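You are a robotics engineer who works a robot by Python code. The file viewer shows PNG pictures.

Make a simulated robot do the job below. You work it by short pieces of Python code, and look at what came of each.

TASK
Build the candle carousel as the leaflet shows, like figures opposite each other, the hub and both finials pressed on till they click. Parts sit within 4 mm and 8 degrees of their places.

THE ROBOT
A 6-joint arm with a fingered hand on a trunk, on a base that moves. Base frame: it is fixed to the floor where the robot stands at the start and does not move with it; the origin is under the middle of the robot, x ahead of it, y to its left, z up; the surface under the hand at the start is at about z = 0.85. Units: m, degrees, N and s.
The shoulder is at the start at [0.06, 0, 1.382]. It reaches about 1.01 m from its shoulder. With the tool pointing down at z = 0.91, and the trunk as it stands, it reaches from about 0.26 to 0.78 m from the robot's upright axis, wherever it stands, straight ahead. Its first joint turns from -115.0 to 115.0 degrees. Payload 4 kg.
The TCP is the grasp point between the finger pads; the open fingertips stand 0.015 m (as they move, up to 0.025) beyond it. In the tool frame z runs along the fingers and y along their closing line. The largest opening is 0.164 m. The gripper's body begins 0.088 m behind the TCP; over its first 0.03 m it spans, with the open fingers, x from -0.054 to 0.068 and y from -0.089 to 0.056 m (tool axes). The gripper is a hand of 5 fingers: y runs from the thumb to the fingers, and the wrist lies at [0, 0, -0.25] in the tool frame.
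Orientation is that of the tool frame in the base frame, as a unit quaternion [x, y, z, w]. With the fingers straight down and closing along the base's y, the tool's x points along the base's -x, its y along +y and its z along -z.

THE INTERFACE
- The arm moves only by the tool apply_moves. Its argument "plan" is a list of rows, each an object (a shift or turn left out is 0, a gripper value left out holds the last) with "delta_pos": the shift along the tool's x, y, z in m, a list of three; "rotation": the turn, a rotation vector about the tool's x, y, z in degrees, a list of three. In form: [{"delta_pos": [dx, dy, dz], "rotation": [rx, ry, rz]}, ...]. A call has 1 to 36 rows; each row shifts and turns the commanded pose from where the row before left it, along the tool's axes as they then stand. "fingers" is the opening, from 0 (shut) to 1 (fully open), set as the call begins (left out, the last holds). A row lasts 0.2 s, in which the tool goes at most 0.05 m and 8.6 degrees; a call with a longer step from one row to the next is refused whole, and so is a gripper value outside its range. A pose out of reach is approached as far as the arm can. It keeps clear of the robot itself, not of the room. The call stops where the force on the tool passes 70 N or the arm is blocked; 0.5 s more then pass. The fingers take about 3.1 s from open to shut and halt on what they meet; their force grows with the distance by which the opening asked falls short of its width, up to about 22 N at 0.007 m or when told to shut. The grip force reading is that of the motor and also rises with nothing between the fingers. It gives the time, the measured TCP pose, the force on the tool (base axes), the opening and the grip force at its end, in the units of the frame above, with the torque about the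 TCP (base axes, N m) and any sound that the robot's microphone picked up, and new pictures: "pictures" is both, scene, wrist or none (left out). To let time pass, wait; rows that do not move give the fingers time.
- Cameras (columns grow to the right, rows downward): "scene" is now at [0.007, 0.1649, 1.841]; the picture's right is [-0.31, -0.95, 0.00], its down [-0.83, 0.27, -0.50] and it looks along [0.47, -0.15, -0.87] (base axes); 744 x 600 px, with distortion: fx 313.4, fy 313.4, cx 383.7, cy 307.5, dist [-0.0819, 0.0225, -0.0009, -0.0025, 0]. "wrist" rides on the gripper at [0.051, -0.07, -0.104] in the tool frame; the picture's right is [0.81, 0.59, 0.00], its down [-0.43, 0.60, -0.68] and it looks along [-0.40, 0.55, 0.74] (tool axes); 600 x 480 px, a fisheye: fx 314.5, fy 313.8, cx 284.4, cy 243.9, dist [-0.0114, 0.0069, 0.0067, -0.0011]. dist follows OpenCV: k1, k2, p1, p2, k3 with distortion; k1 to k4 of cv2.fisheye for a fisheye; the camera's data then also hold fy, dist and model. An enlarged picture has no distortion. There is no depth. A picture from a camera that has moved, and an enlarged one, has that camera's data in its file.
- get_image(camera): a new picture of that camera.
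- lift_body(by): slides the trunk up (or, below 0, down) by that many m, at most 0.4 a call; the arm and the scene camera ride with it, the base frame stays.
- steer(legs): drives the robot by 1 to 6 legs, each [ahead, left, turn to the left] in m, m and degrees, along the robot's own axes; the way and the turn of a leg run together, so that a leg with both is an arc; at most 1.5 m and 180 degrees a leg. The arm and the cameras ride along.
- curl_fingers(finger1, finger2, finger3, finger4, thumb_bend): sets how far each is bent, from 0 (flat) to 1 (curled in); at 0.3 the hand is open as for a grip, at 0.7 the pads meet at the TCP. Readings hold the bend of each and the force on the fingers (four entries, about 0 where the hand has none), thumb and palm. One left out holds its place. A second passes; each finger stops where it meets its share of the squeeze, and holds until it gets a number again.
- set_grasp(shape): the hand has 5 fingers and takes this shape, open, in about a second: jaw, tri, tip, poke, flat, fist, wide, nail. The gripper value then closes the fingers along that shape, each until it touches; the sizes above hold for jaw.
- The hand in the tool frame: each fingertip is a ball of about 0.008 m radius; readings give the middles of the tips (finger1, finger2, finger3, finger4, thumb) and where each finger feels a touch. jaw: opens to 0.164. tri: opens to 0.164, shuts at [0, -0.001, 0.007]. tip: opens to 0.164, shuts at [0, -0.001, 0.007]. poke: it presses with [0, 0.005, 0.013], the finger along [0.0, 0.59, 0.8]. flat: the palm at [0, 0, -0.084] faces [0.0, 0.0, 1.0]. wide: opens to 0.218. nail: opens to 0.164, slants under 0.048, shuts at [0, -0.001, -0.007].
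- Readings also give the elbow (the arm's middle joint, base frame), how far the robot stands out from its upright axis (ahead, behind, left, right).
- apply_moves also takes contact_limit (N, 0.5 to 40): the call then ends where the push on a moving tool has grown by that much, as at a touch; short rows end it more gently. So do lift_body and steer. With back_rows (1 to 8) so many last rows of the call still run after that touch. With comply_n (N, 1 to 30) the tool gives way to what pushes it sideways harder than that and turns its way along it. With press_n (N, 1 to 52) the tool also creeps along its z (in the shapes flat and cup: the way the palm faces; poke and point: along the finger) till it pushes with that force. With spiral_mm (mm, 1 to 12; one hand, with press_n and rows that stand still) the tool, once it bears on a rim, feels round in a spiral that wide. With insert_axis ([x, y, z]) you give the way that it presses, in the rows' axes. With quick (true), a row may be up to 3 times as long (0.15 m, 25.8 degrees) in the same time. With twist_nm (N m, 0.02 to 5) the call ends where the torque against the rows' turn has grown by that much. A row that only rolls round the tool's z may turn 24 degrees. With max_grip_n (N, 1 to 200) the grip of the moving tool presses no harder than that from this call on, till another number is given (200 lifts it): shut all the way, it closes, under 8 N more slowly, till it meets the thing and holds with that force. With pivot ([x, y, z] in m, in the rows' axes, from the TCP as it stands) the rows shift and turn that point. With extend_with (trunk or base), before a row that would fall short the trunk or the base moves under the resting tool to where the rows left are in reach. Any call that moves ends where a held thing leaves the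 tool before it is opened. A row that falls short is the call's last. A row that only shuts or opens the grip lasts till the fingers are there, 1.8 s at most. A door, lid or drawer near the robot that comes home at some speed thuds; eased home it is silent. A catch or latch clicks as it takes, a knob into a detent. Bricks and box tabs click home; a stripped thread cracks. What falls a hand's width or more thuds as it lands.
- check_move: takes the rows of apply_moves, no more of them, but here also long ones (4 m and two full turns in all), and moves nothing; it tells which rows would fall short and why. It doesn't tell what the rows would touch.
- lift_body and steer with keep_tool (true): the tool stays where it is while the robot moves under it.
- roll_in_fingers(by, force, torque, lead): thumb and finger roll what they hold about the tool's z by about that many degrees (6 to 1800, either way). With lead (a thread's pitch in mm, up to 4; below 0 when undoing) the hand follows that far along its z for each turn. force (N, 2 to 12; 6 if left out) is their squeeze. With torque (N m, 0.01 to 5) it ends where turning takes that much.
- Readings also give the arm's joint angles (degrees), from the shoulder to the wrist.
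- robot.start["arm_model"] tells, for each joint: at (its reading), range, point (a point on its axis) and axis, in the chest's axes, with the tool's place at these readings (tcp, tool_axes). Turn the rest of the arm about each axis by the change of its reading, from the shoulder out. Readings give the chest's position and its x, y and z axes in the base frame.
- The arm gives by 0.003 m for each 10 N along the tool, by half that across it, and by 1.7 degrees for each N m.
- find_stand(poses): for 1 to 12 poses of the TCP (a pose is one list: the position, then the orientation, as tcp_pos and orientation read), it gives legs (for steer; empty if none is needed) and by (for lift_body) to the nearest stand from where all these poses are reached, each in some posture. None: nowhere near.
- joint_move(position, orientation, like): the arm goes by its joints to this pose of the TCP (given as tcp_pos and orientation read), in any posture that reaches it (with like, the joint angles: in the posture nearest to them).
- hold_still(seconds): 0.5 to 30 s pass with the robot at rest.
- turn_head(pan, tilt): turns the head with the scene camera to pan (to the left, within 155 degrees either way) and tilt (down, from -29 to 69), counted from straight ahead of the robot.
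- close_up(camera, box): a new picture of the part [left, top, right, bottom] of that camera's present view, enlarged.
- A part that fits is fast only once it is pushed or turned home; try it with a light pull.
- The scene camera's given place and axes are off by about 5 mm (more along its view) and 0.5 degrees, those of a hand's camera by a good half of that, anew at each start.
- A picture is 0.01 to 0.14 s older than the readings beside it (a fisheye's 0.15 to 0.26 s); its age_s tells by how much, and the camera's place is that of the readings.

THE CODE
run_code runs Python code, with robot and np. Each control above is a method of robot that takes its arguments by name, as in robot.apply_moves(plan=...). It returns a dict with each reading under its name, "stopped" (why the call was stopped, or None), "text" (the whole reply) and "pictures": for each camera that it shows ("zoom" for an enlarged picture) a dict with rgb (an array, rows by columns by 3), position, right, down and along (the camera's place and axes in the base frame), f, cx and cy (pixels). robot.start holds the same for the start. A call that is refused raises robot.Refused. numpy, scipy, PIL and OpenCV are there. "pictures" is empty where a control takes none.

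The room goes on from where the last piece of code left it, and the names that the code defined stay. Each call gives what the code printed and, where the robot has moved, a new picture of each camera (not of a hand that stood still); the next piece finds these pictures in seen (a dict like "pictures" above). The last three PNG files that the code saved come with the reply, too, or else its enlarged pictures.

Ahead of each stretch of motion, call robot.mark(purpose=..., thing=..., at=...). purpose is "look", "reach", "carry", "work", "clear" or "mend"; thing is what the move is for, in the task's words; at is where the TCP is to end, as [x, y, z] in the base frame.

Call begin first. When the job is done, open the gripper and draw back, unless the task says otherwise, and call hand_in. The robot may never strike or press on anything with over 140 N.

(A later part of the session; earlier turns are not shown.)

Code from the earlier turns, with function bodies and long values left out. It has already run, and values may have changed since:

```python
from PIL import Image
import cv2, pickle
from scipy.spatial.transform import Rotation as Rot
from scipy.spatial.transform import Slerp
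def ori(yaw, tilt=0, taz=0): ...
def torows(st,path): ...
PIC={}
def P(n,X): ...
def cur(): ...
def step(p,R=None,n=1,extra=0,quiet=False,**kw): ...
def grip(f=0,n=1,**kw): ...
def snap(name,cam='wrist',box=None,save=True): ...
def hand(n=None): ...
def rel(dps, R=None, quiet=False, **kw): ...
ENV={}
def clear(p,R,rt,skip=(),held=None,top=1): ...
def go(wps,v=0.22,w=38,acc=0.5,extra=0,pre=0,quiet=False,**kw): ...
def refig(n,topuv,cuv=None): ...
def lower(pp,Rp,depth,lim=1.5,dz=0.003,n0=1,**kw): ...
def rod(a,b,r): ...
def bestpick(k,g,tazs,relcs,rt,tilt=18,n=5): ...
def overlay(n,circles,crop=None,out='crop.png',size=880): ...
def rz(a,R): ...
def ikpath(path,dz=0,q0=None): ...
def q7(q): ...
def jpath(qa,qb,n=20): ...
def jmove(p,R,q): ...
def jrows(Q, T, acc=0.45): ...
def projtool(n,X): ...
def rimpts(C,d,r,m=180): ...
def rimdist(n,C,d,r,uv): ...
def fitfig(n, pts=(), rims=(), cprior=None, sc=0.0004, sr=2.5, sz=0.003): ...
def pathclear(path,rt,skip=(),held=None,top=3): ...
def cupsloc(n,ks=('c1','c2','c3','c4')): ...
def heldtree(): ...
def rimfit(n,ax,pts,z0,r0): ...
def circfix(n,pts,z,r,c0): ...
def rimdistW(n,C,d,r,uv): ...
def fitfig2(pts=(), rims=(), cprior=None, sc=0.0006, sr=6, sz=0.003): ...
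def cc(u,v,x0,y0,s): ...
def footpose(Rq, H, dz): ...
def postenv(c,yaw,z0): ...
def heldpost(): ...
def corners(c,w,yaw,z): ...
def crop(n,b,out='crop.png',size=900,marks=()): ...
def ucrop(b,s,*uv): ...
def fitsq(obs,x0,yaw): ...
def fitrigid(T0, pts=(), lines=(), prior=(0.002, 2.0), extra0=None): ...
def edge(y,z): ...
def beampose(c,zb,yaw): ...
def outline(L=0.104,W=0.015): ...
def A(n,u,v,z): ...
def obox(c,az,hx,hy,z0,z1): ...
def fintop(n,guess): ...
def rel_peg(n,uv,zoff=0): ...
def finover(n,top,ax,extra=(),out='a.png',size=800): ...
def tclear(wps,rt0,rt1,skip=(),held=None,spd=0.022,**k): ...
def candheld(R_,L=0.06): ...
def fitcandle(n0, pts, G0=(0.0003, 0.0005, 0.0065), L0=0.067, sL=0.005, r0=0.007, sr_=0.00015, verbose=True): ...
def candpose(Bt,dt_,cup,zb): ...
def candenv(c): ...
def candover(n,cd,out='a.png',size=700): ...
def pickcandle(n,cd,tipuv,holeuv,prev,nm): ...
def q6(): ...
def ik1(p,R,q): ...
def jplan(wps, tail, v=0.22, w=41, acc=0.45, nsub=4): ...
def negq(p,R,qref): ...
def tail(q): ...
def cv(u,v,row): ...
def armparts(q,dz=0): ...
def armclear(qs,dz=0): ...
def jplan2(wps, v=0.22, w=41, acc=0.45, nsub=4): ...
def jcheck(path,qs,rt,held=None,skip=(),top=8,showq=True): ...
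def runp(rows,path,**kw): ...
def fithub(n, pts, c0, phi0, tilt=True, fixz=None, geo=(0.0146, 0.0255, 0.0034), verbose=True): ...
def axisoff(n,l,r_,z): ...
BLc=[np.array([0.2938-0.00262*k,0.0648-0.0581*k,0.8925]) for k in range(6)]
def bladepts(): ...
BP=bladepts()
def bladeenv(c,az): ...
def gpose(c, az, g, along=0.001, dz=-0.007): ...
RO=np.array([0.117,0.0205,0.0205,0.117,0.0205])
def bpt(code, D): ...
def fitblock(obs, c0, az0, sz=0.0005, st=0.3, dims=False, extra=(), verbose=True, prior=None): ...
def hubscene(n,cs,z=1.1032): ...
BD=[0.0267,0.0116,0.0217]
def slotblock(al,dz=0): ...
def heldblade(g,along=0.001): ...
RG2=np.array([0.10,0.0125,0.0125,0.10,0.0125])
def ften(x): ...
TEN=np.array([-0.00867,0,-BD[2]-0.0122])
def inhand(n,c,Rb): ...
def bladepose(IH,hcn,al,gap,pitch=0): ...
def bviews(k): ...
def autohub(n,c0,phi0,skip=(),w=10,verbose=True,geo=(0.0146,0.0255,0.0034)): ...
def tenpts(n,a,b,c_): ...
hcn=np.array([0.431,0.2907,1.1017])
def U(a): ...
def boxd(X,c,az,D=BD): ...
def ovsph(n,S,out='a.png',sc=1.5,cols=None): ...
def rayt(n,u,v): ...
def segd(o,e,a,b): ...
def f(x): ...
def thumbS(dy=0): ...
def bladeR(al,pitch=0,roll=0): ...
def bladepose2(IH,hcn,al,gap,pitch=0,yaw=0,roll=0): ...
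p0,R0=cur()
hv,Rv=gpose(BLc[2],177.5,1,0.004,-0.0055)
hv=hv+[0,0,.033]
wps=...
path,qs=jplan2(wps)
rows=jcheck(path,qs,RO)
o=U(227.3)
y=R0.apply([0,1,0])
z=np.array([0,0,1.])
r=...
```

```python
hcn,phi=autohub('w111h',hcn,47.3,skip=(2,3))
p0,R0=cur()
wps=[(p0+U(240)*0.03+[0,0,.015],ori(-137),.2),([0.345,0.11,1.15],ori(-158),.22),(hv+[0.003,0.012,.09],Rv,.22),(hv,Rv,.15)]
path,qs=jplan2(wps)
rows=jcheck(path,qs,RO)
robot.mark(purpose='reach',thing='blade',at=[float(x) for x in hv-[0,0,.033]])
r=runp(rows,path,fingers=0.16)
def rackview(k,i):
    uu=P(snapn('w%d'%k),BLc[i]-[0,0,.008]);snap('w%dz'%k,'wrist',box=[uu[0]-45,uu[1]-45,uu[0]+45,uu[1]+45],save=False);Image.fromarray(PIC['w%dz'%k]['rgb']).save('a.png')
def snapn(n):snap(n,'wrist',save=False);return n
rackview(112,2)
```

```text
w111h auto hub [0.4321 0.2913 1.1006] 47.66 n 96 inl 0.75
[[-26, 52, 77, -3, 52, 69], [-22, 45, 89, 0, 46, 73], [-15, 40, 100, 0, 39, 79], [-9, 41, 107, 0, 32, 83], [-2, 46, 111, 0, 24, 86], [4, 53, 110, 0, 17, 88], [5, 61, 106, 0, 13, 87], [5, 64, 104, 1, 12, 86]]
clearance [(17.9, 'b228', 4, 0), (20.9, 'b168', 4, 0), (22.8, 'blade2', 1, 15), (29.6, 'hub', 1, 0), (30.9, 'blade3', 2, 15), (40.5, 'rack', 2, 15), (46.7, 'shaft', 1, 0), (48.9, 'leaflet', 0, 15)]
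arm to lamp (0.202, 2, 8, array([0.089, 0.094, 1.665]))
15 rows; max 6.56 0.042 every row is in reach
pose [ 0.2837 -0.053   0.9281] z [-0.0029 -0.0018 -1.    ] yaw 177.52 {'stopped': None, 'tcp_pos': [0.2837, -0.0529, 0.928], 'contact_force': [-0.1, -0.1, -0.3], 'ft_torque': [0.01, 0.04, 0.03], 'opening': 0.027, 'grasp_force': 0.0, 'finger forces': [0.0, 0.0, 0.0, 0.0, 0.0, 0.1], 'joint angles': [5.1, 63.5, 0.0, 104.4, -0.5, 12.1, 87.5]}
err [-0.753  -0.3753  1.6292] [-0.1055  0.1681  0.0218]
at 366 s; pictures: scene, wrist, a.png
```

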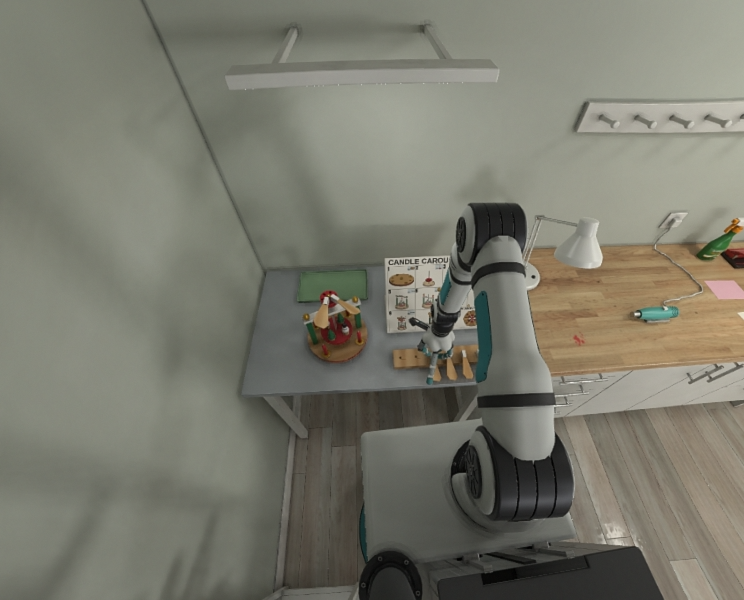

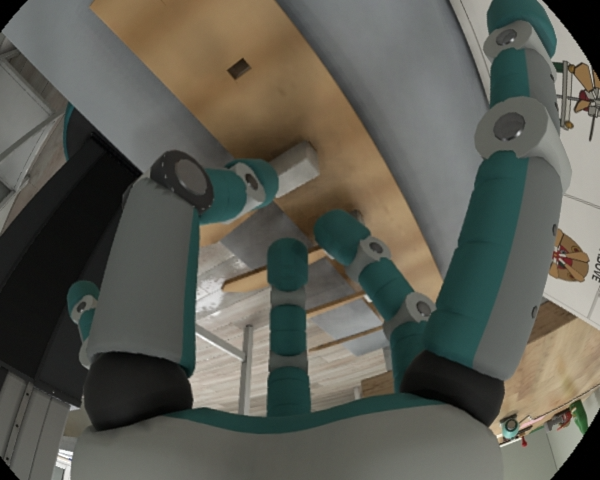

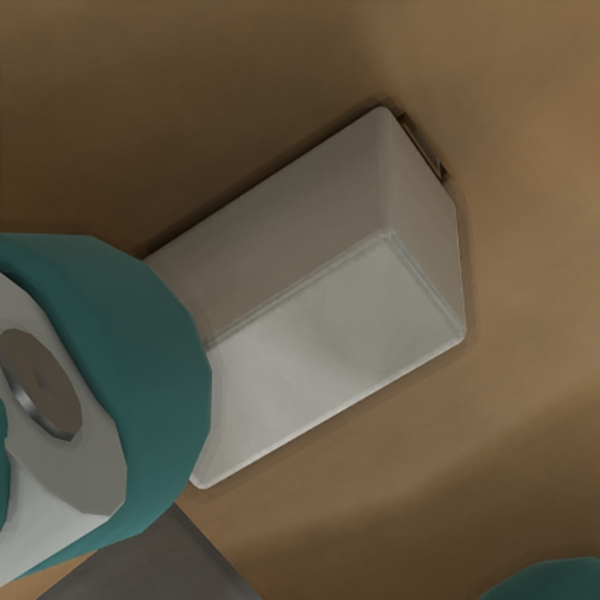

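```python
n='w112z'
obs=[(n,(-1,-1,0),387,232),(n,(-1,1,0),467,337),(n,(-1,-1,-1),384,104),(n,(-1,1,-1),456,207),(n,(1,1,0),200,491),
(n,((-1,-1,-1),(1,-1,-1)),143,260),(n,((-1,-1,0),(1,-1,0)),208,346)]
c,Rb=fitblock(obs,BLc[2],177,st=3,sz=0.001);print(BLc[2])
pk,Rk=gpose(c,177.5,1,0.0045,-0.0055);print(pk,pk-cur()[0])
```

```text
block [ 0.2878 -0.0511  0.8926] az,roll,pitch [177.47  -0.04   2.95] [] res [ 0.6 -0.2 -0.1 -1.1 -0.7  0.7 -0.   0.1 -0.  -0.2  0.5 -0.2  0.6 -0.9  0.2  0.3 -2.1  0.1 -0.   1. ] sd [0.17 0.26 0.53 0.26 0.3  0.33]
[ 0.2886 -0.0514  0.8925]
[ 0.2832 -0.0523  0.8936] [-0.0005  0.0007 -0.0345]
at 366 s; pictures: none, as the robot has not moved
```

```python
go([(pk+[0,0,.017],Rk,.08),(pk,Rk,.07)],acc=.3)
r=grip(0.05,max_grip_n=12)
snap('w113b','wrist',box=[245,160,335,255],save=False);snap('w113','wrist',save=False)
Image.fromarray(PIC['w113b']['rgb']).save('a.png')
```

```text
pose [ 0.2835 -0.0518  0.8939] z [-0.0008 -0.0013 -1.    ] yaw 177.51 {'stopped': None, 'tcp_pos': [0.2832, -0.0514, 0.8935], 'contact_force': [-0.4, 0.2, 0.7], 'ft_torque': [0.04, 0.02, 0.01], 'opening': 0.027, 'grasp_force': 0.0, 'finger forces': [0.0, 0.0, 0.0, 0.1, 0.1, 0.0], 'joint angles': [5.0, 68.9, 0.0, 100.5, -0.6, 10.6, 87.7]}
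  err mm [0.2984 0.5162 0.2855] deg [-0.0766  0.0486  0.0065]
pose [ 0.2838 -0.052   0.894 ] z [-0.0013 -0.0027 -1.    ] yaw 177.5 {'stopped': None, 'tcp_pos': [0.2842, -0.0526, 0.8936], 'contact_force': [0.8, -1.8, 0.6], 'ft_torque': [-0.04, -0.01, -0.01], 'opening': 0.0143, 'grasp_force': 11.9, 'finger forces': [0.0, 5.8, 6.6, 0.1, 8.9, 0.0], 'joint angles': [5.0, 68.9, 0.0, 100.6, -0.8, 10.6, 88.0]}
  extra {'mean force': [0.04, -0.51, 0.03], 'touch': [None, [0.0054, 0.0059, 0.0066], [-0.006, 0.0072, 0.008], None, [0.0006, -0.0079, 0.005]]}
  tips [[0.1035, -0.0329, -0.0022], [0.0071, 0.0106, 0.0053], [-0.0071, 0.0114, 0.006], [-0.1033, -0.0336, -0.0032], [0.0003, -0.0136, 0.0053]]
at 368 s; pictures: scene, wrist, a.png
```

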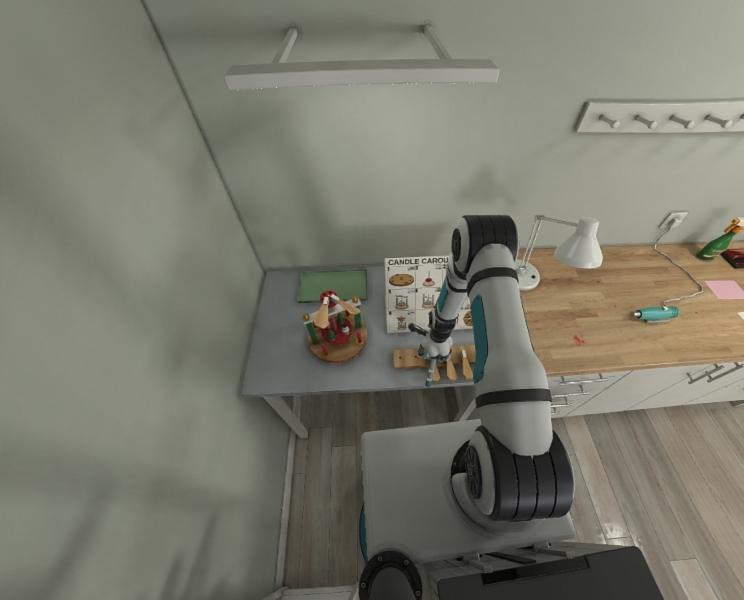

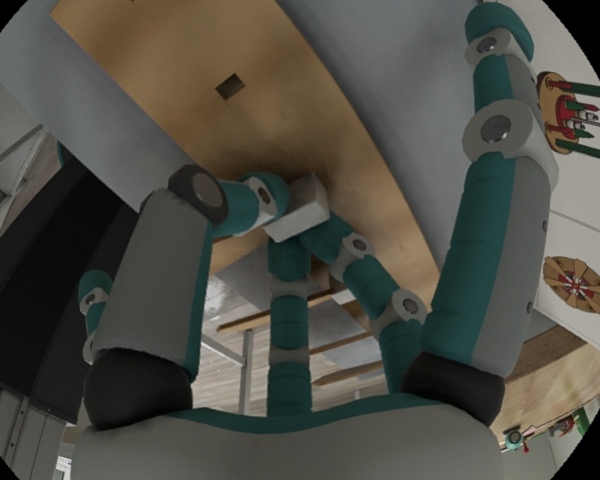

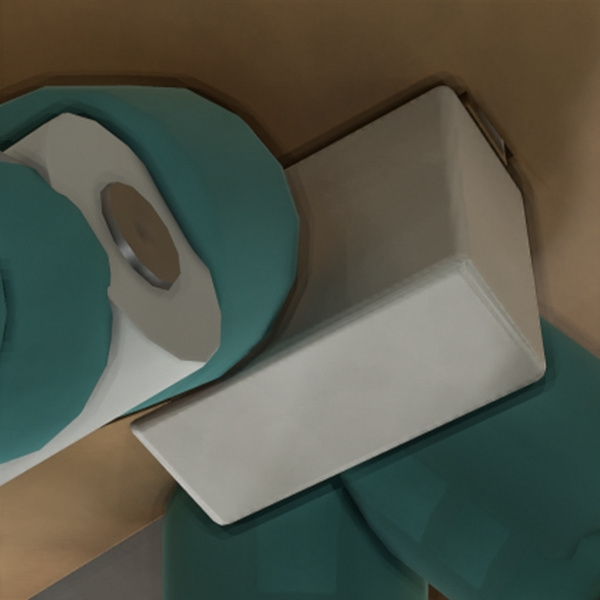

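```python
n='w113b'
obs=[(n,(-1,-1,0),464,259),(n,(-1,1,0),548,375),(n,(-1,-1,-1),449,83),(n,(1,-1,0),128,425),(n,(1,1,0),222,528),(n,(-1,1,-1),525,195)]
hp_,hR_=hand(n)
c,Rb=fitblock(obs,hp_+[0,0,0],177,sz=.002,st=5)
IH=inhand(n,c,Rb);print(IH[0]*1000)
def heldIH(IH):return np.c_[IH[1].apply(BP[:,:3])+IH[0],BP[:,3],np.full(len(BP),9)]
ENV.pop('blade2',None)
hcn=np.array([0.4315,0.2910,1.1017]);al=287.6
hp,hR=bladepose2(IH,hcn,al,0.011,2,0.5);print(hp)
p0,R0=cur()
wps=[(p0+[0,0,.025],R0,.06),(p0+[0.005,0.012,.16],ori(-175),.22),([0.355,0.10,1.16],ori(-125),.22),(hp+[0.0,-0.012,0.022],hR,.2),(hp,hR,.08)]
path,qs=jplan2(wps)
rows=jcheck(path,qs,RG2,held=heldIH(IH),skip=('rack',))
```

```text
block [ 0.2888 -0.0506  0.8942] az,roll,pitch [174.89   0.19   2.04] [] res [ 0.2  0.5 -0.4 -0.6 -0.5  0.5  0.4  0.5 -0.4  0.2 -0.5  0.2  0.2  0.1 -0.2 -0.4 -0.2  0.2  0.1  0.   0.4] sd [0.16 0.24 0.37 0.31 0.36 0.31]
[ 4.8604 -1.6116 -0.2442]
[0.4438 0.2586 1.146 ]
[[5, 69, 101, -1, 11, 88], [5, 65, 103, -1, 12, 88], [4, 55, 109, 0, 16, 85], [2, 45, 113, 0, 22, 79], [-3, 41, 111, 0, 28, 69], [-8, 39, 107, 0, 33, 58], [-12, 39, 102, 0, 39, 47], [-16, 42, 95, 0, 43, 35], [-19, 46, 86, 0, 48, 22], [-22, 51, 76, 0, 52, 9], [-23, 56, 69, 0, 55, 3], [-24, 58, 68, 0, 54, 3]]
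clearance [(7.6, 'table', 9, 0), (8.0, 'hub', 9, 23), (9.2, 'b228', 9, 23), (16.1, 'blade3', 2, 0), (19.3, 'b168', 0, 23), (21.7, 'shaft', 9, 23), (38.7, 'leaflet', 0, 0), (65.0, 'blade4', 2, 0)]
arm to lamp (0.186, 18, 7, array([0.11 , 0.099, 1.633]))
23 rows; max 8.2 0.042 every row is in reach
at 368 s; pictures: scene, wrist
```

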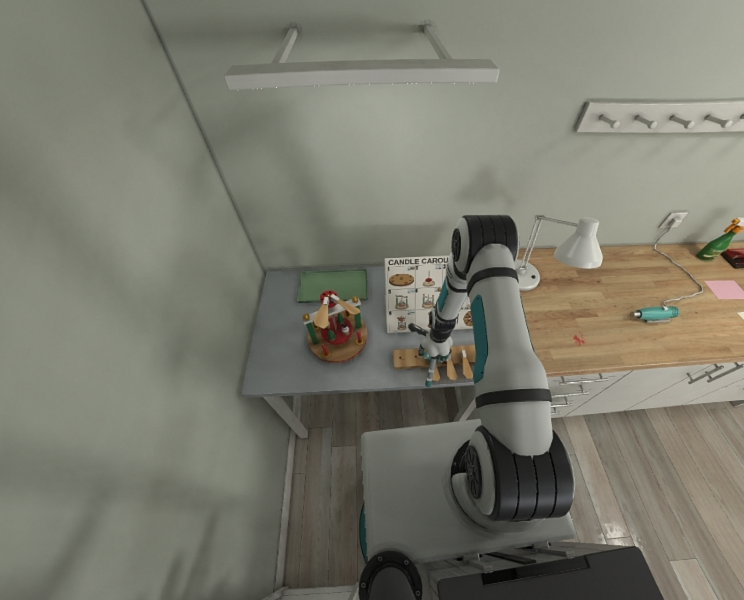

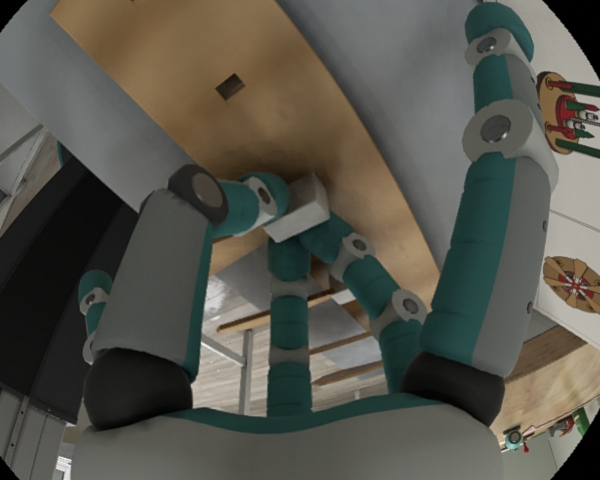

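```python
robot.mark(purpose='carry',thing='blade',at=[float(x) for x in hp-[0,0,.023]])
r=runp(rows,path)
bviews(114)
```

```text
pose [0.4442 0.257  1.1465] z [-0.0021  0.001  -1.    ] yaw -69.05 {'stopped': None, 'tcp_pos': [0.4443, 0.257, 1.1473], 'contact_force': [0.1, 0.1, 0.6], 'ft_torque': [-0.04, 0.02, -0.01], 'opening': 0.0149, 'grasp_force': 12.1, 'finger forces': [0.0, 7.3, 5.6, 0.0, 9.9, 0.1], 'joint angles': [-23.6, 57.0, 0.0, 68.9, 0.1, 54.1, 2.4]}
  extra {'touch': [None, [0.0058, 0.0055, 0.004], [-0.0045, 0.0051, 0.0069], None, [-0.0006, -0.0079, 0.0059]]}
err [ 0.4193 -1.5667  0.4543] [0.1637 0.1171 0.229 ]
at 374 s; pictures: scene, wrist, a.png
```

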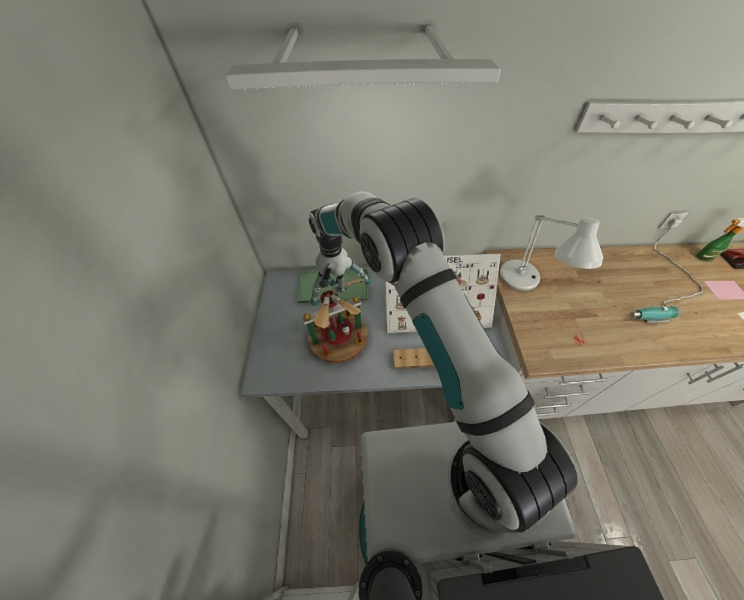

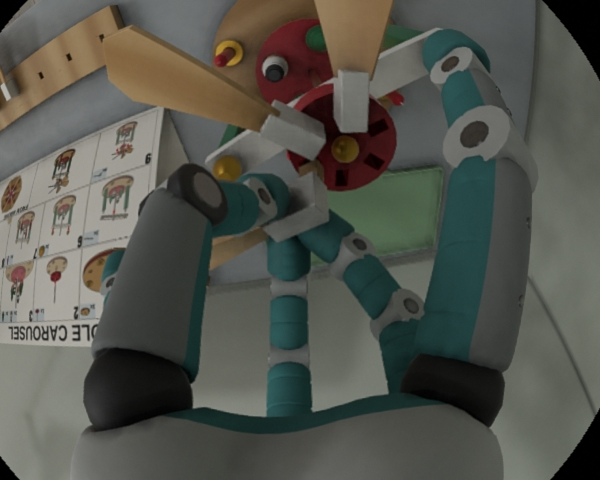

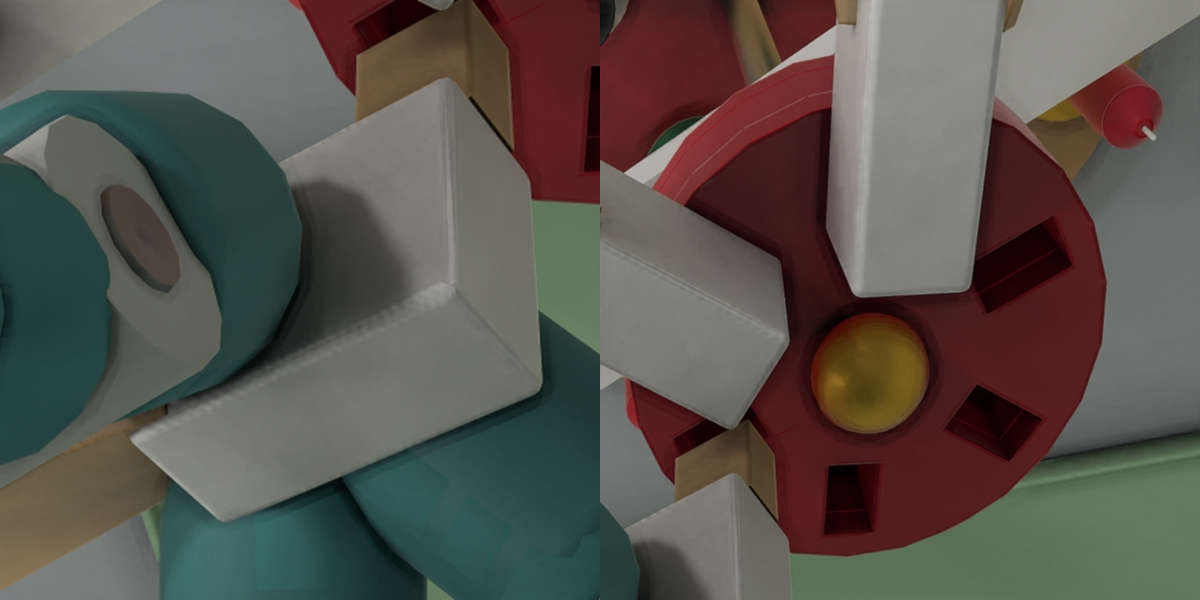

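```python
n='w114b'
obs=[(n,(-1,-1,0),454,286),(n,(-1,1,0),543,391),(n,(-1,-1,-1),448,75),(n,(1,-1,0),130,437),(n,(1,1,0),225,523),(n,(-1,1,-1),530,182)]
hp_,hR_=hand(n)
ex=tenpts('w114h',(150,417),(173,453),(76,458))+tenpts(n,(0,0),(509,50),(356,57))[1:]
c,Rb=fitblock(obs,hp_+[0,0,.0],288,sz=.002,st=5,extra=ex)
IH=inhand(n,c,Rb);print(IH[0]*1000)
h1,phi=autohub('w114h',hcn,47.5,skip=(2,3,4))
pts=np.array([(1053,215),(1073,265),(988,314),(977,383),(1043,418),(1008,462),(946,425),(828,465),(883,463),(874,535),(823,535),(672,438)])-[600,0]
h2,Rh2,phi2=fithub('w114h',pts,hcn,47.5)
tb=c+Rb.apply(TEN)
for h,ph in((h1,phi),(h2,phi2)):print('tenon-slot',bladeR(ph+240).inv().apply(tb-h-U(ph+240)*0.02005)*1000)
```

```text
block [0.4422 0.2604 1.1466] az,roll,pitch [290.14  -5.43   7.24] [] res [ 0.4  0.2  0.3  0.  -0.2  0.  -0.2  0.5 -0.1 -0.5 -0.5 -0.3  0.5  0.3  0.4 -1.4 -0.4 -0.9  1.  -0.7  0.5  1.   0.3  0.6  0.5  0.2  0.2  0.1 -0.3  0.1 -0.
  0.6 -0.1  0.  -1.1  1.4] sd [0.27 0.07 0.35 0.29 0.31 0.25]
[ 3.9587 -0.7135 -0.0856]
w114h auto hub [0.4328 0.2902 1.101 ] 48.05 n 70 inl 0.77
w114h hub top [0.4326 0.2903 1.1015] phi 47.58 tilt [-1.19 -0.44] rms px 1.32 n 12
tenon-slot [-1.6279 -3.9675 13.1406]
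tenon-slot [-1.3909 -3.6397 12.6559]
at 374 s; pictures: none, as the robot has not moved
```

```python
hcn=(h1+h2)/2;al=287.8
cb=hcn+U(al-60)*0.0285+[0,0,BD[2]]
for pitch,yaw,roll in((0,0,0),(2.5,0,0),(2.5,0.5,-1),(2.5,1,-1.5)):
    p,R=bladepose2(IH,hcn,al,-0.012,pitch,yaw,roll);S=thumbS();X=R.apply(S[:,:3])+p
    print(pitch,yaw,roll,np.round((boxd(X,cb,al-60)-S[:,3])*1000,1)[:14],clear(p,R,RG2,top=4,skip=('b228',)))
pp,Rp=bladepose2(IH,hcn,al,0.004,2.5,0.3,-1);print(pp-cur()[0],(Rp*cur()[1].inv()).as_rotvec()*57.3)
```

```text
0 0 0 [5.9 5.1 4.4 3.6 2.8 2.  2.  1.6 1.7 2.4 3.6 5.2 5.2 8. ] [(4.7, 'hub', 1), (12.0, 'b168', 0), (23.3, 'shaft', 1), (50.3, 'finA', 0)]
2.5 0 0 [6.9 6.2 5.5 4.7 4.  3.3 3.3 2.8 2.8 3.3 4.3 5.7 5.7 8.3] [(4.5, 'hub', 1), (11.3, 'b168', 0), (24.0, 'shaft', 1), (53.6, 'finA', 0)]
2.5 0.5 -1 [7.3 6.6 5.9 5.2 4.5 3.8 3.8 3.4 3.5 4.1 5.1 6.5 6.5 9. ] [(4.3, 'hub', 1), (11.1, 'b168', 0), (23.9, 'shaft', 1), (54.3, 'finA', 0)]
2.5 1 -1.5 [7.6 6.9 6.3 5.6 4.9 4.2 4.2 3.8 3.9 4.5 5.6 7.  7.  9.4] [(4.2, 'hub', 1), (10.7, 'b168', 0), (23.9, 'shaft', 1), (54.8, 'finA', 0)]
[ 0.0003  0.0012 -0.0074] [-3.0316 -5.7365 -2.0721]
at 374 s; pictures: none, as the robot has not moved
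```

```python
r=step(pp,Rp,n=3)
def bviews(k):
    snap('w%db'%k,'wrist',box=[250,150,344,244],save=False);snap('w%d'%k,'wrist',save=False)
    uu=P('w%d'%k,hcn);snap('w%dh'%k,'wrist',box=[uu[0]-64,uu[1]-62,uu[0]+64,uu[1]+58],save=False)
    Image.fromarray(np.hstack([PIC['w%db'%k]['rgb'],PIC['w%dh'%k]['rgb']])).save('a.png')
bviews(115)
```

```text
pose [0.444  0.2586 1.1396] z [ 0.0958 -0.0559 -0.9938] yaw -71.47 {'stopped': None, 'tcp_pos': [0.4434, 0.2592, 1.1397], 'contact_force': [0.4, -0.6, -0.4], 'ft_torque': [0.03, 0.0, 0.0], 'opening': 0.014, 'grasp_force': 11.6, 'finger forces': [0.0, 7.7, 5.6, 0.0, 10.5, 0.0], 'joint angles': [-25.6, 55.3, 0.0, 73.5, -7.0, 47.6, 11.3]}
  extra {'touch': [None, [0.0054, 0.0039, 0.0051], [-0.005, 0.0063, 0.0064], None, [0.0003, -0.0086, 0.0053]]}
  err mm [-0.4888  0.4115  0.4975]
at 375 s; pictures: scene, wrist, a.png
```

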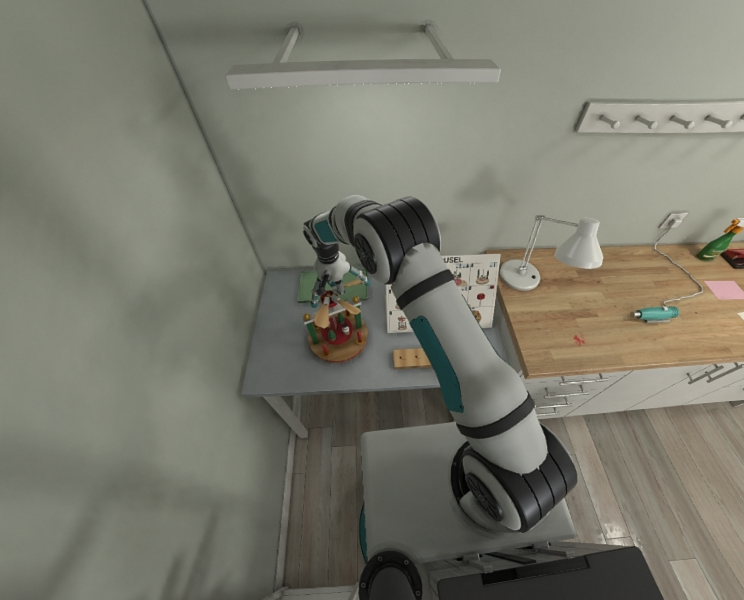

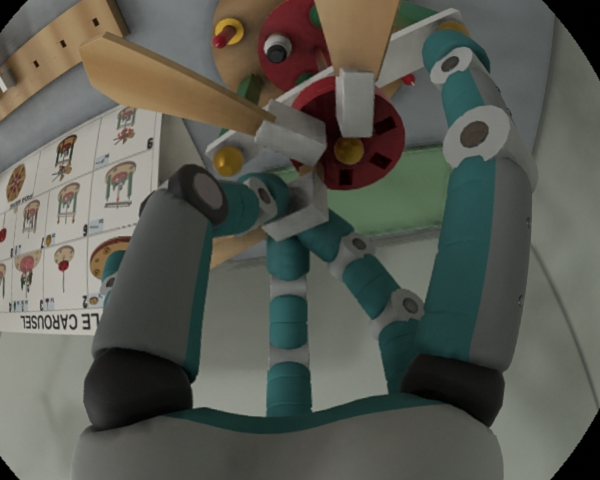

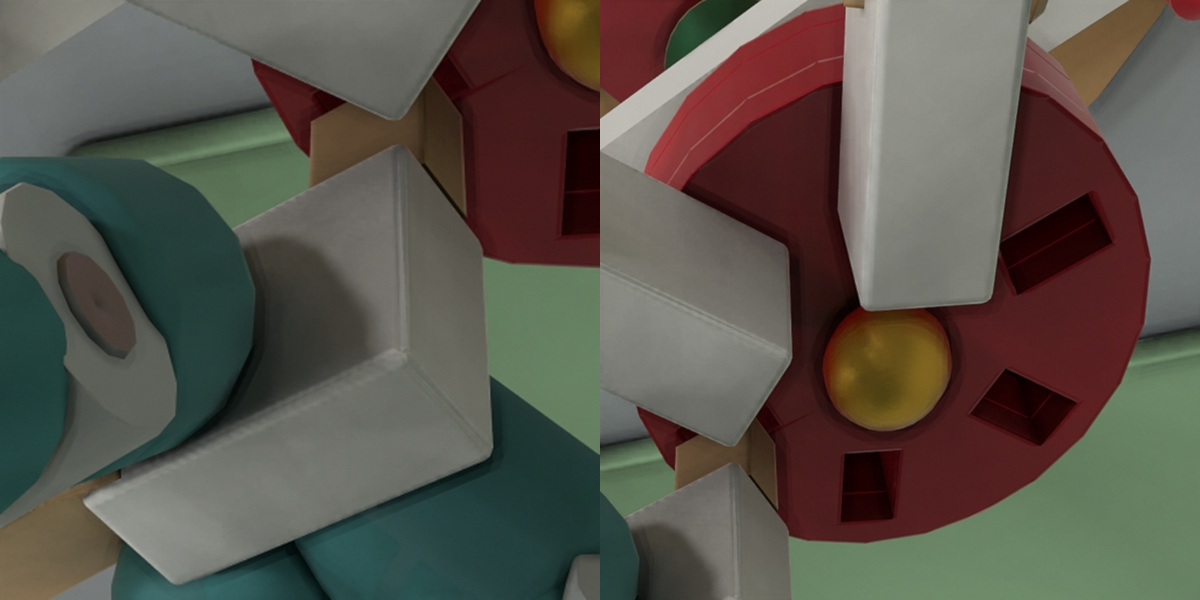

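```python
n='w115b'
obs=[(n,(-1,-1,0),404,352),(n,(-1,1,0),494,453),(n,(-1,-1,-1),401,143),(n,(1,-1,0),83,501),(n,(1,1,0),177,586),(n,(-1,1,-1),482,247)]
hp_,hR_=hand(n)
ex=tenpts(n,(0,0),(463,115),(311,122))[1:]
c,Rb=fitblock(obs,hp_+[0,0,.0],288,sz=.002,st=5,extra=ex)
IH=inhand(n,c,Rb);print(IH[0]*1000)
h1,phi=autohub('w115h',hcn,47.8,skip=(2,3,4))
pts=np.array([(1089,191),(1114,243),(1019,296),(1006,367),(1078,402),(1041,446),(969,411),(844,452),(902,449),(893,520),(840,523)])-[600,0]
h2,Rh2,phi2=fithub('w115h',pts,hcn,47.5)
tb=c+Rb.apply(TEN)
for h,ph in((h1,phi),(h2,phi2)):print('tenon-slot',bladeR(ph+240).inv().apply(tb-h-U(ph+240)*0.02005)*1000)
```

```text
block [0.4423 0.2618 1.1386] az,roll,pitch [287.87  -0.81   2.65] [] res [-0.1  0.4 -0.2  0.9 -1.   1.  -0.8  0.3 -0.6 -0.7 -0.1 -0.6  0.8  0.9  0.5 -0.5 -0.5 -0.4  0.6 -0.6  0.5  0.5  0.3  0.2 -0.5 -0.2  0.5] sd [0.31 0.1  0.34 0.32 0.33 0.28]
[ 3.6994 -0.6908  0.593 ]
w115h auto hub [0.4325 0.2913 1.1016] 47.81 n 66 inl 0.81
w115h hub top [0.4323 0.2916 1.102 ] phi 47.06 tilt [-1.32  0.06] rms px 1.25 n 11
tenon-slot [ 0.7364 -0.1511  3.5893]
tenon-slot [1.0933 0.2058 3.183 ]
at 375 s; pictures: none, as the robot has not moved
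```

```python
p0,R0=cur();pp=p0+bladeR(287.5).apply([-0.0009,0,-0.0003])
r=lower(pp,R0,0.019,lim=2.5,dz=0.002)
bviews(116)
```

```text
pose [0.4443 0.2587 1.126 ] z [ 0.0959 -0.0561 -0.9938] yaw -71.45 {'stopped': "stopped in row 10: the force on the tool changed by as much as was asked; the commanded pose now lies on the row's line, as far along as the tool got", 'tcp_pos': [0.444, 0.2588, 1.1271], 'contact_force': [-0.4, 0.0, 0.7], 'ft_torque': [-0.01, -0.01, -0.01], 'opening': 0.0142, 'grasp_force': 12.4, 'finger forces': [0.1, 8.4, 5.7, 0.0, 11.0, 0.0], 'joint angles': [-25.7, 56.7, 0.0, 73.0, -7.1, 46.8, 11.5]}
  extra {'touch': [None, [0.0057, 0.0052, 0.0049], [-0.0052, 0.0062, 0.0066], None, [0.0002, -0.0083, 0.0057]], 'stopped in row 10': "the force on the tool changed by as much as was asked; the commanded pose now lies on the row's line, as far along as the tool got"}
  sank mm [  0.5194  -0.7469 -13.3146]
at 378 s; pictures: scene, wrist, a.png
```

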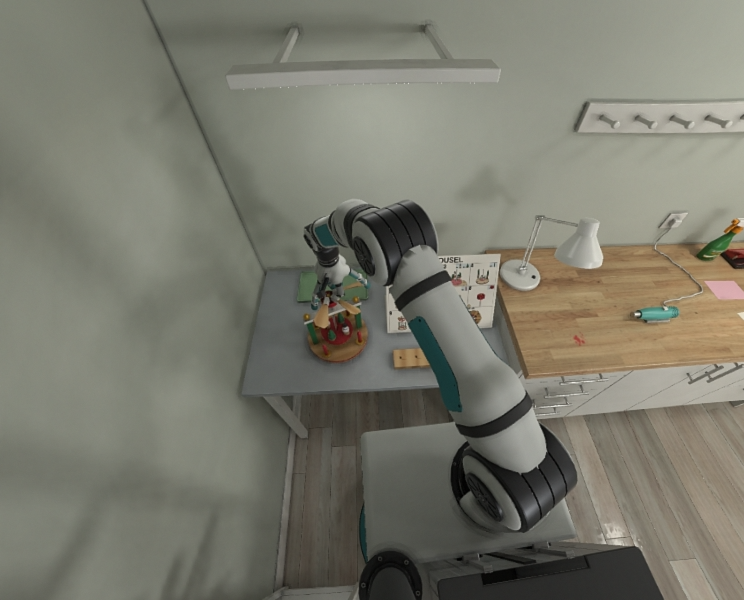

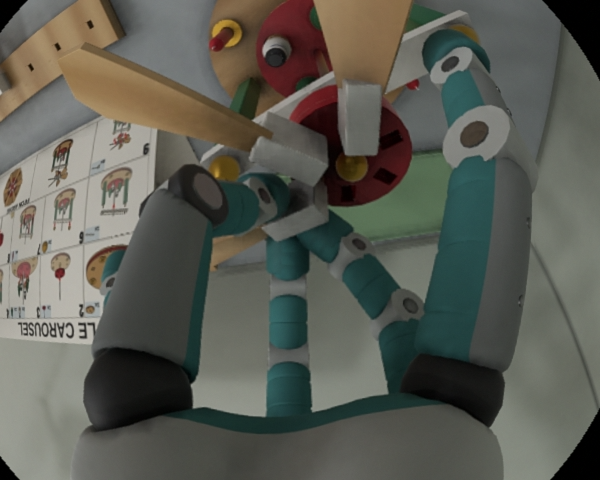

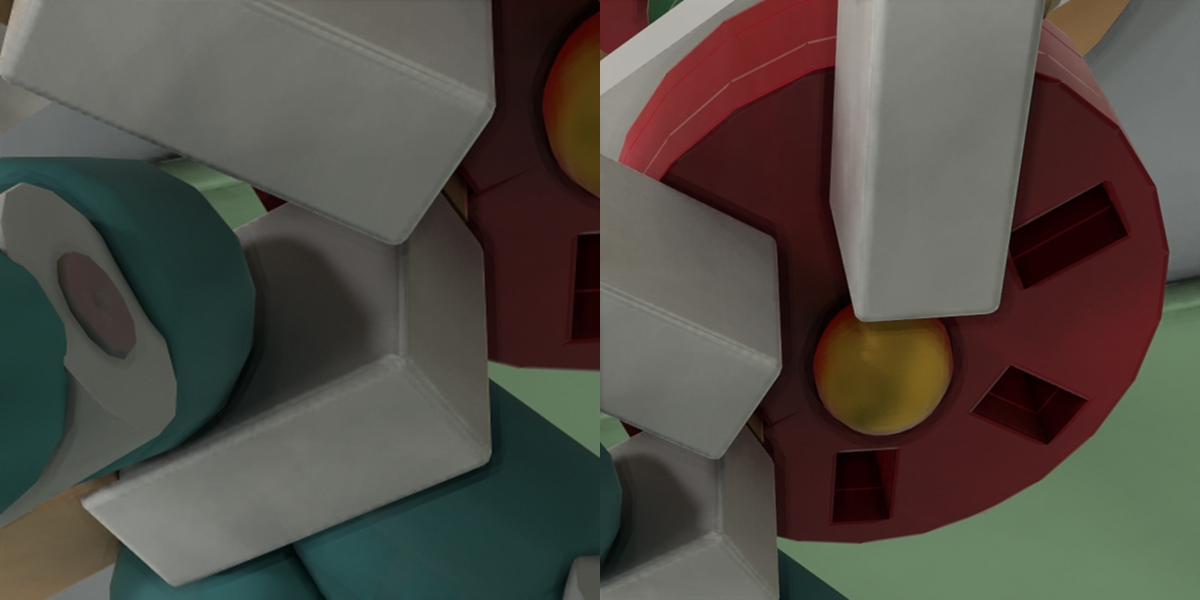

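```python
n='w116b'
obs=[(n,(-1,-1,0),403,357),(n,(-1,1,0),492,458),(n,(1,-1,0),81,503),(n,(1,1,0),175,588),(n,(-1,1,-1),483,250)]
hp_,hR_=hand(n);c0=hR_.apply(IH[0])+hp_
c,Rb=fitblock(obs,c0,288,sz=.0007,st=5)
h1,phi=autohub('w116h',hcn,47.8,skip=(2,3,4))
pts=np.array([(1103,180),(1130,233),(1024,290),(1010,364),(1089,400),(1047,445),(971,411),(836,451),(899,448),(890,519),(831,523)])-[600,0]
h2,Rh2,phi2=fithub('w116h',pts,hcn,47.5)
tb=c+Rb.apply(TEN)
for h,ph in((h1,phi),(h2,phi2)):print('tenon-slot',bladeR(ph+240).inv().apply(tb-h-U(ph+240)*0.02005)*1000)
snap('w116z','wrist',box=[308,168,338,198],save=False);snap('s116','scene',box=[305,275,365,330],save=False)
Image.fromarray(PIC['w116z']['rgb']).save('a.png');Image.fromarray(PIC['s116']['rgb']).save('b.png')
```

```text
block [0.4425 0.2618 1.1253] az,roll,pitch [287.76  -0.74   3.08] [] res [-0.3  0.3 -0.3  0.9 -0.6  0.9 -0.8  0.  -0.8  0.8  1.   0.4 -0.4 -0.6 -0.3  0.4 -0.1  0.6] sd [0.32 0.1  0.34 0.34 0.39 0.33]
w116h auto hub [0.4325 0.2908 1.1013] 47.93 n 66 inl 0.82
w116h hub top [0.4321 0.291  1.1019] phi 47.46 tilt [-0.82  0.03] rms px 1.15 n 11
tenon-slot [ 0.1245  0.2209 -9.4657]
tenon-slot [  0.4242   0.7059 -10.063 ]
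at 378 s; pictures: a.png, b.png
```

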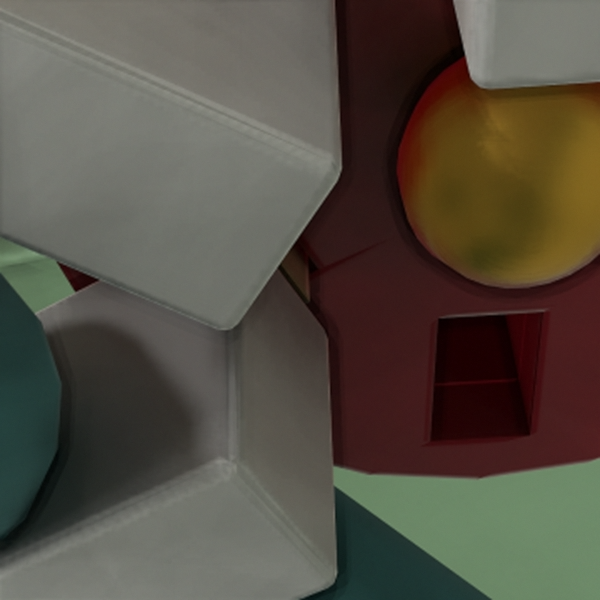

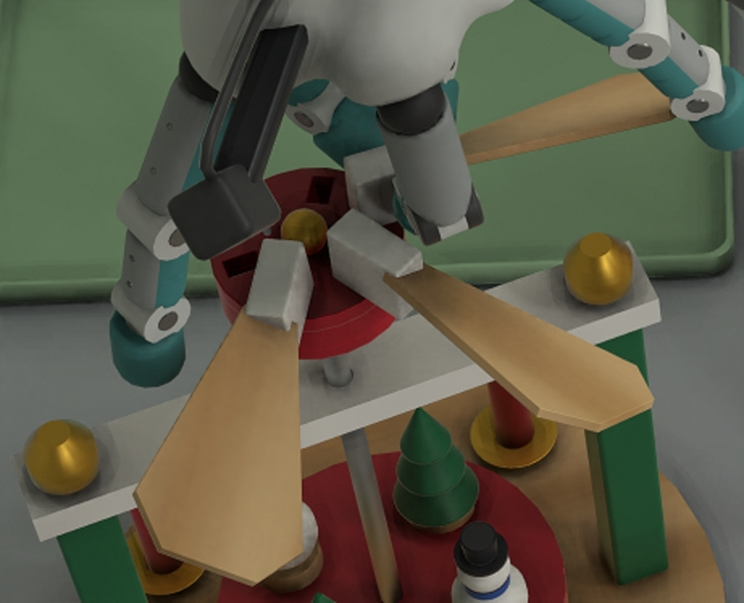

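```python
robot.mark(purpose='work',thing='blade',at=[float(x) for x in cur()[0]-[0,0,.002]])
r=rel([[0,0,-.0021],[0,0,0],[0,0,0]])
bviews(117)
```

```text
pose [0.4439 0.2586 1.1247] z [ 0.0957 -0.0559 -0.9938] yaw -71.46 {'stopped': None, 'tcp_pos': [0.4432, 0.2584, 1.1253], 'contact_force': [-1.0, -0.7, 3.3], 'ft_torque': [-0.05, 0.0, 0.01], 'opening': 0.0148, 'grasp_force': 12.2, 'finger forces': [0.1, 8.6, 6.4, 0.0, 11.5, 0.0], 'joint angles': [-25.7, 56.7, 0.0, 73.1, -7.1, 46.6, 11.6]}
  extra {'mean force': [0.37, -0.46, 2.09], 'touch': [None, [0.0061, 0.0048, 0.005], [-0.0052, 0.0068, 0.007], None, [0.0, -0.0081, 0.005]]}
  moved mm [-0.3358 -0.057  -1.225 ]
at 379 s; pictures: scene, wrist, a.png
```

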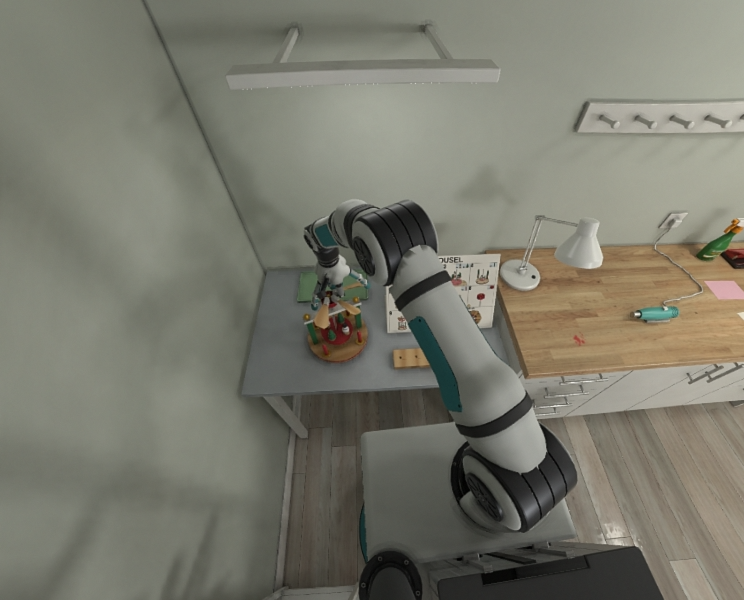

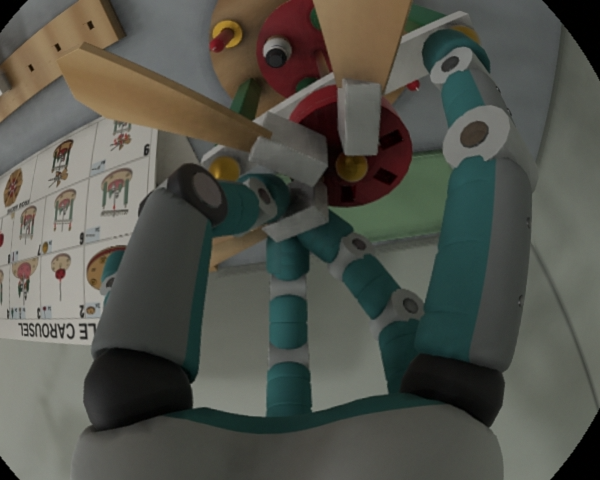

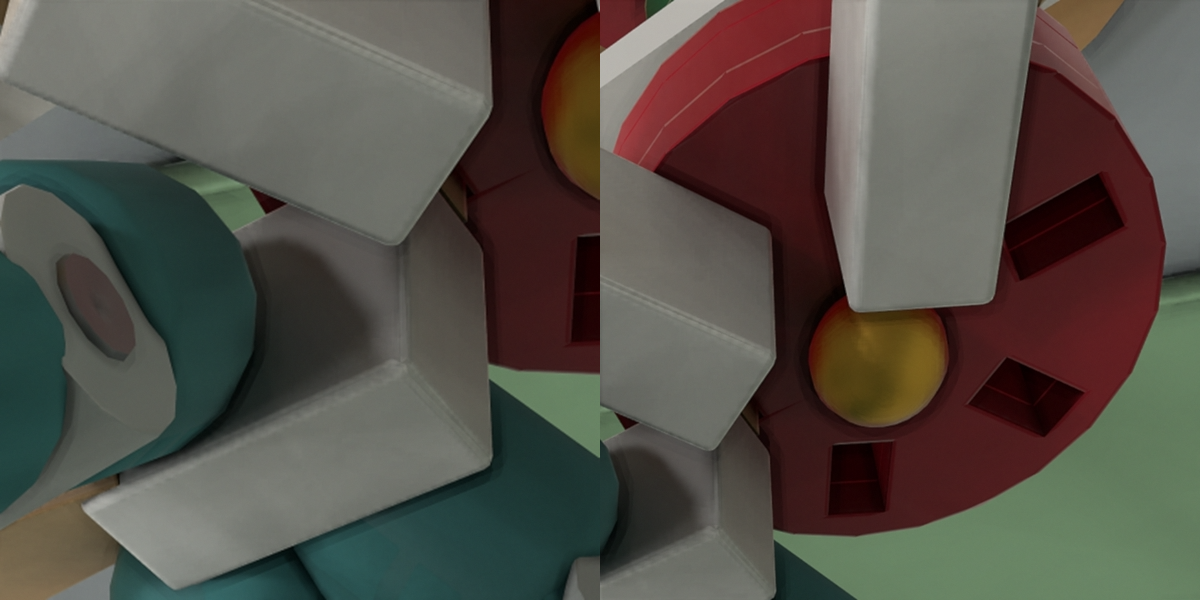

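```python
n='w117b'
obs=[(n,(-1,-1,0),405,363),(n,(-1,1,0),494,464),(n,(1,-1,0),81,505),(n,(1,1,0),176,591),(n,(-1,1,-1),483,251)]
hp_,hR_=hand(n);c0=hR_.apply(IH[0])+hp_
c3,R3=fitblock(obs,c0,288,sz=.003,st=5)
h='w117h'
obs=[(n,(-1,-1,0),493,103),(n,(-1,1,0),398,247),(n,(1,1,0),-3,78),(h,(-1,-1,-1),170,227),(h,(-1,-1,0),177,358),(h,(-1,1,0),111,452),(h,((-1,-1,-1),(1,-1,-1)),64,177),(h,((-1,-1,0),(1,-1,0)),2,282)]
c2,R2=fitblock(obs,hcn+U(228)*0.0285+[0,0,.0217],228,sz=.003,st=5)
h1,phi=autohub(h,hcn,47.8,skip=(2,3,4))
for c_,R_,a in((c3,R3,240),(c2,R2,180)):print(bladeR(phi+a).inv().apply(c_+R_.apply(TEN)-h1-U(phi+a)*0.02005)*1000)
def ovblock(n,blocks,out='a.png',sc=1.5):
    im=cv2.resize(PIC[n]['rgb'],None,fx=sc,fy=sc,interpolation=cv2.INTER_CUBIC)
    for c_,R_ in blocks:
        C=[(a,b,d) for a in(-1,1) for b in(-1,1) for d in(0,-1)]
        for i in C:
            for j in C:
                if i<j and sum(x!=y for x,y in zip(i,j))==1:
                    A=c_+R_.apply(bpt(i,BD));B=c_+R_.apply(bpt(j,BD))
                    for u in P(n,A+(B-A)*np.linspace(0,1,20)[:,None]):cv2.circle(im,(int(u[0]*sc),int(u[1]*sc)),1,(255,255,0),-1)
    Image.fromarray(im).save(out)
ovblock(n,[(c3,R3),(c2,R2)])
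```

```text
block [0.4422 0.2618 1.1245] az,roll,pitch [287.47  -1.47   3.35] [] res [-0.3  0.5 -0.3  0.4 -0.7  0.5 -0.2 -0.  -0.2  0.3  0.4  0.2 -0.2 -0.1 -0.2  0.2 -0.3  0.7] sd [0.35 0.11 0.37 0.33 0.38 0.32]
block [0.4122 0.2681 1.1224] az,roll,pitch [227.93  -1.66   2.04] [] res [ 1.2 -0.2  0.9 -0.5 -0.2 -0.3  0.2 -0.8  0.4  0.3 -0.1  0.2 -0.2 -0.5 -0.1 -0.3  1.2 -0.4 -0.1 -1.  -0.2 -0.3  0.4] sd [0.29 0.09 0.42 0.39 0.35 0.42]
w117h auto hub [0.4318 0.2906 1.1009] 48.1 n 66 inl 0.88
[-0.0888  0.2092 -9.7589]
[ -0.1033  -0.4068 -12.0772]
at 379 s; pictures: a.png
```

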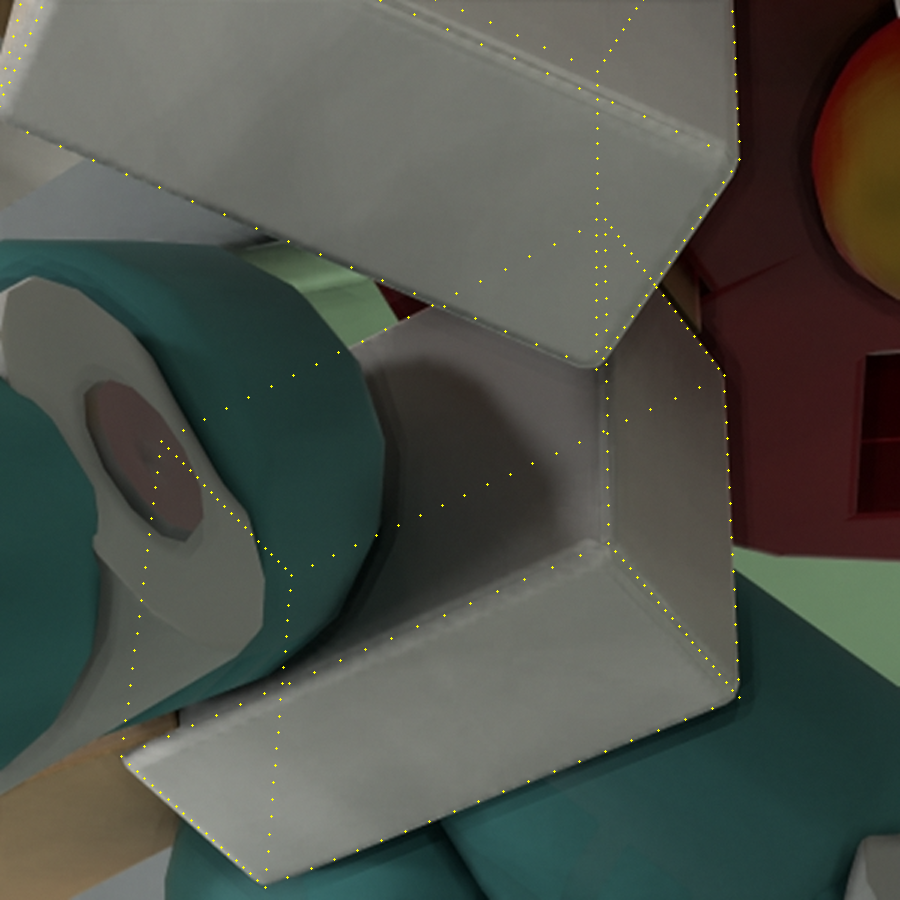

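```python
p0,R0=cur();piv=c3+R3.apply(TEN+[0,0,.005])
dR=bladeR(288,0.3,-0.3)*R3.inv();print(dR.as_rotvec()*57.3)
p1=piv+dR.apply(p0-piv)+[0,0,.0003];R1=dR*R0
sl=Slerp([0,1],Rot.concatenate([R0,R1]))
path=[((p0+p1)/2,sl(.5)),(p1,R1),(p1-[0,0,.0012],R1),(p1-[0,0,.0024],R1),(p1-[0,0,.0024],R1),(p1-[0,0,.0024],R1)]
r=runp(torows((p0,R0),path),path)
bviews(118)
```

```text
[-2.5506 -2.0448  0.5379]
pose [0.4428 0.2601 1.1235] z [ 0.1324 -0.0968 -0.9865] yaw -71.0 {'stopped': None, 'tcp_pos': [0.442, 0.2603, 1.1236], 'contact_force': [-0.8, -0.5, 1.6], 'ft_torque': [0.0, 0.0, 0.02], 'opening': 0.0149, 'grasp_force': 11.8, 'finger forces': [0.1, 8.4, 5.5, 0.0, 11.1, 0.0], 'joint angles': [-27.1, 56.5, 0.0, 74.1, -11.8, 45.5, 15.6]}
  extra {'mean force': [0.41, -0.18, 1.02], 'touch': [None, [0.0059, 0.005, 0.0046], [-0.0058, 0.0058, 0.0068], None, [0.0001, -0.0081, 0.0051]]}
err [-0.2125  0.1225  0.1748] [ 0.1397 -0.0525 -0.1389]
at 381 s; pictures: scene, wrist, a.png
```

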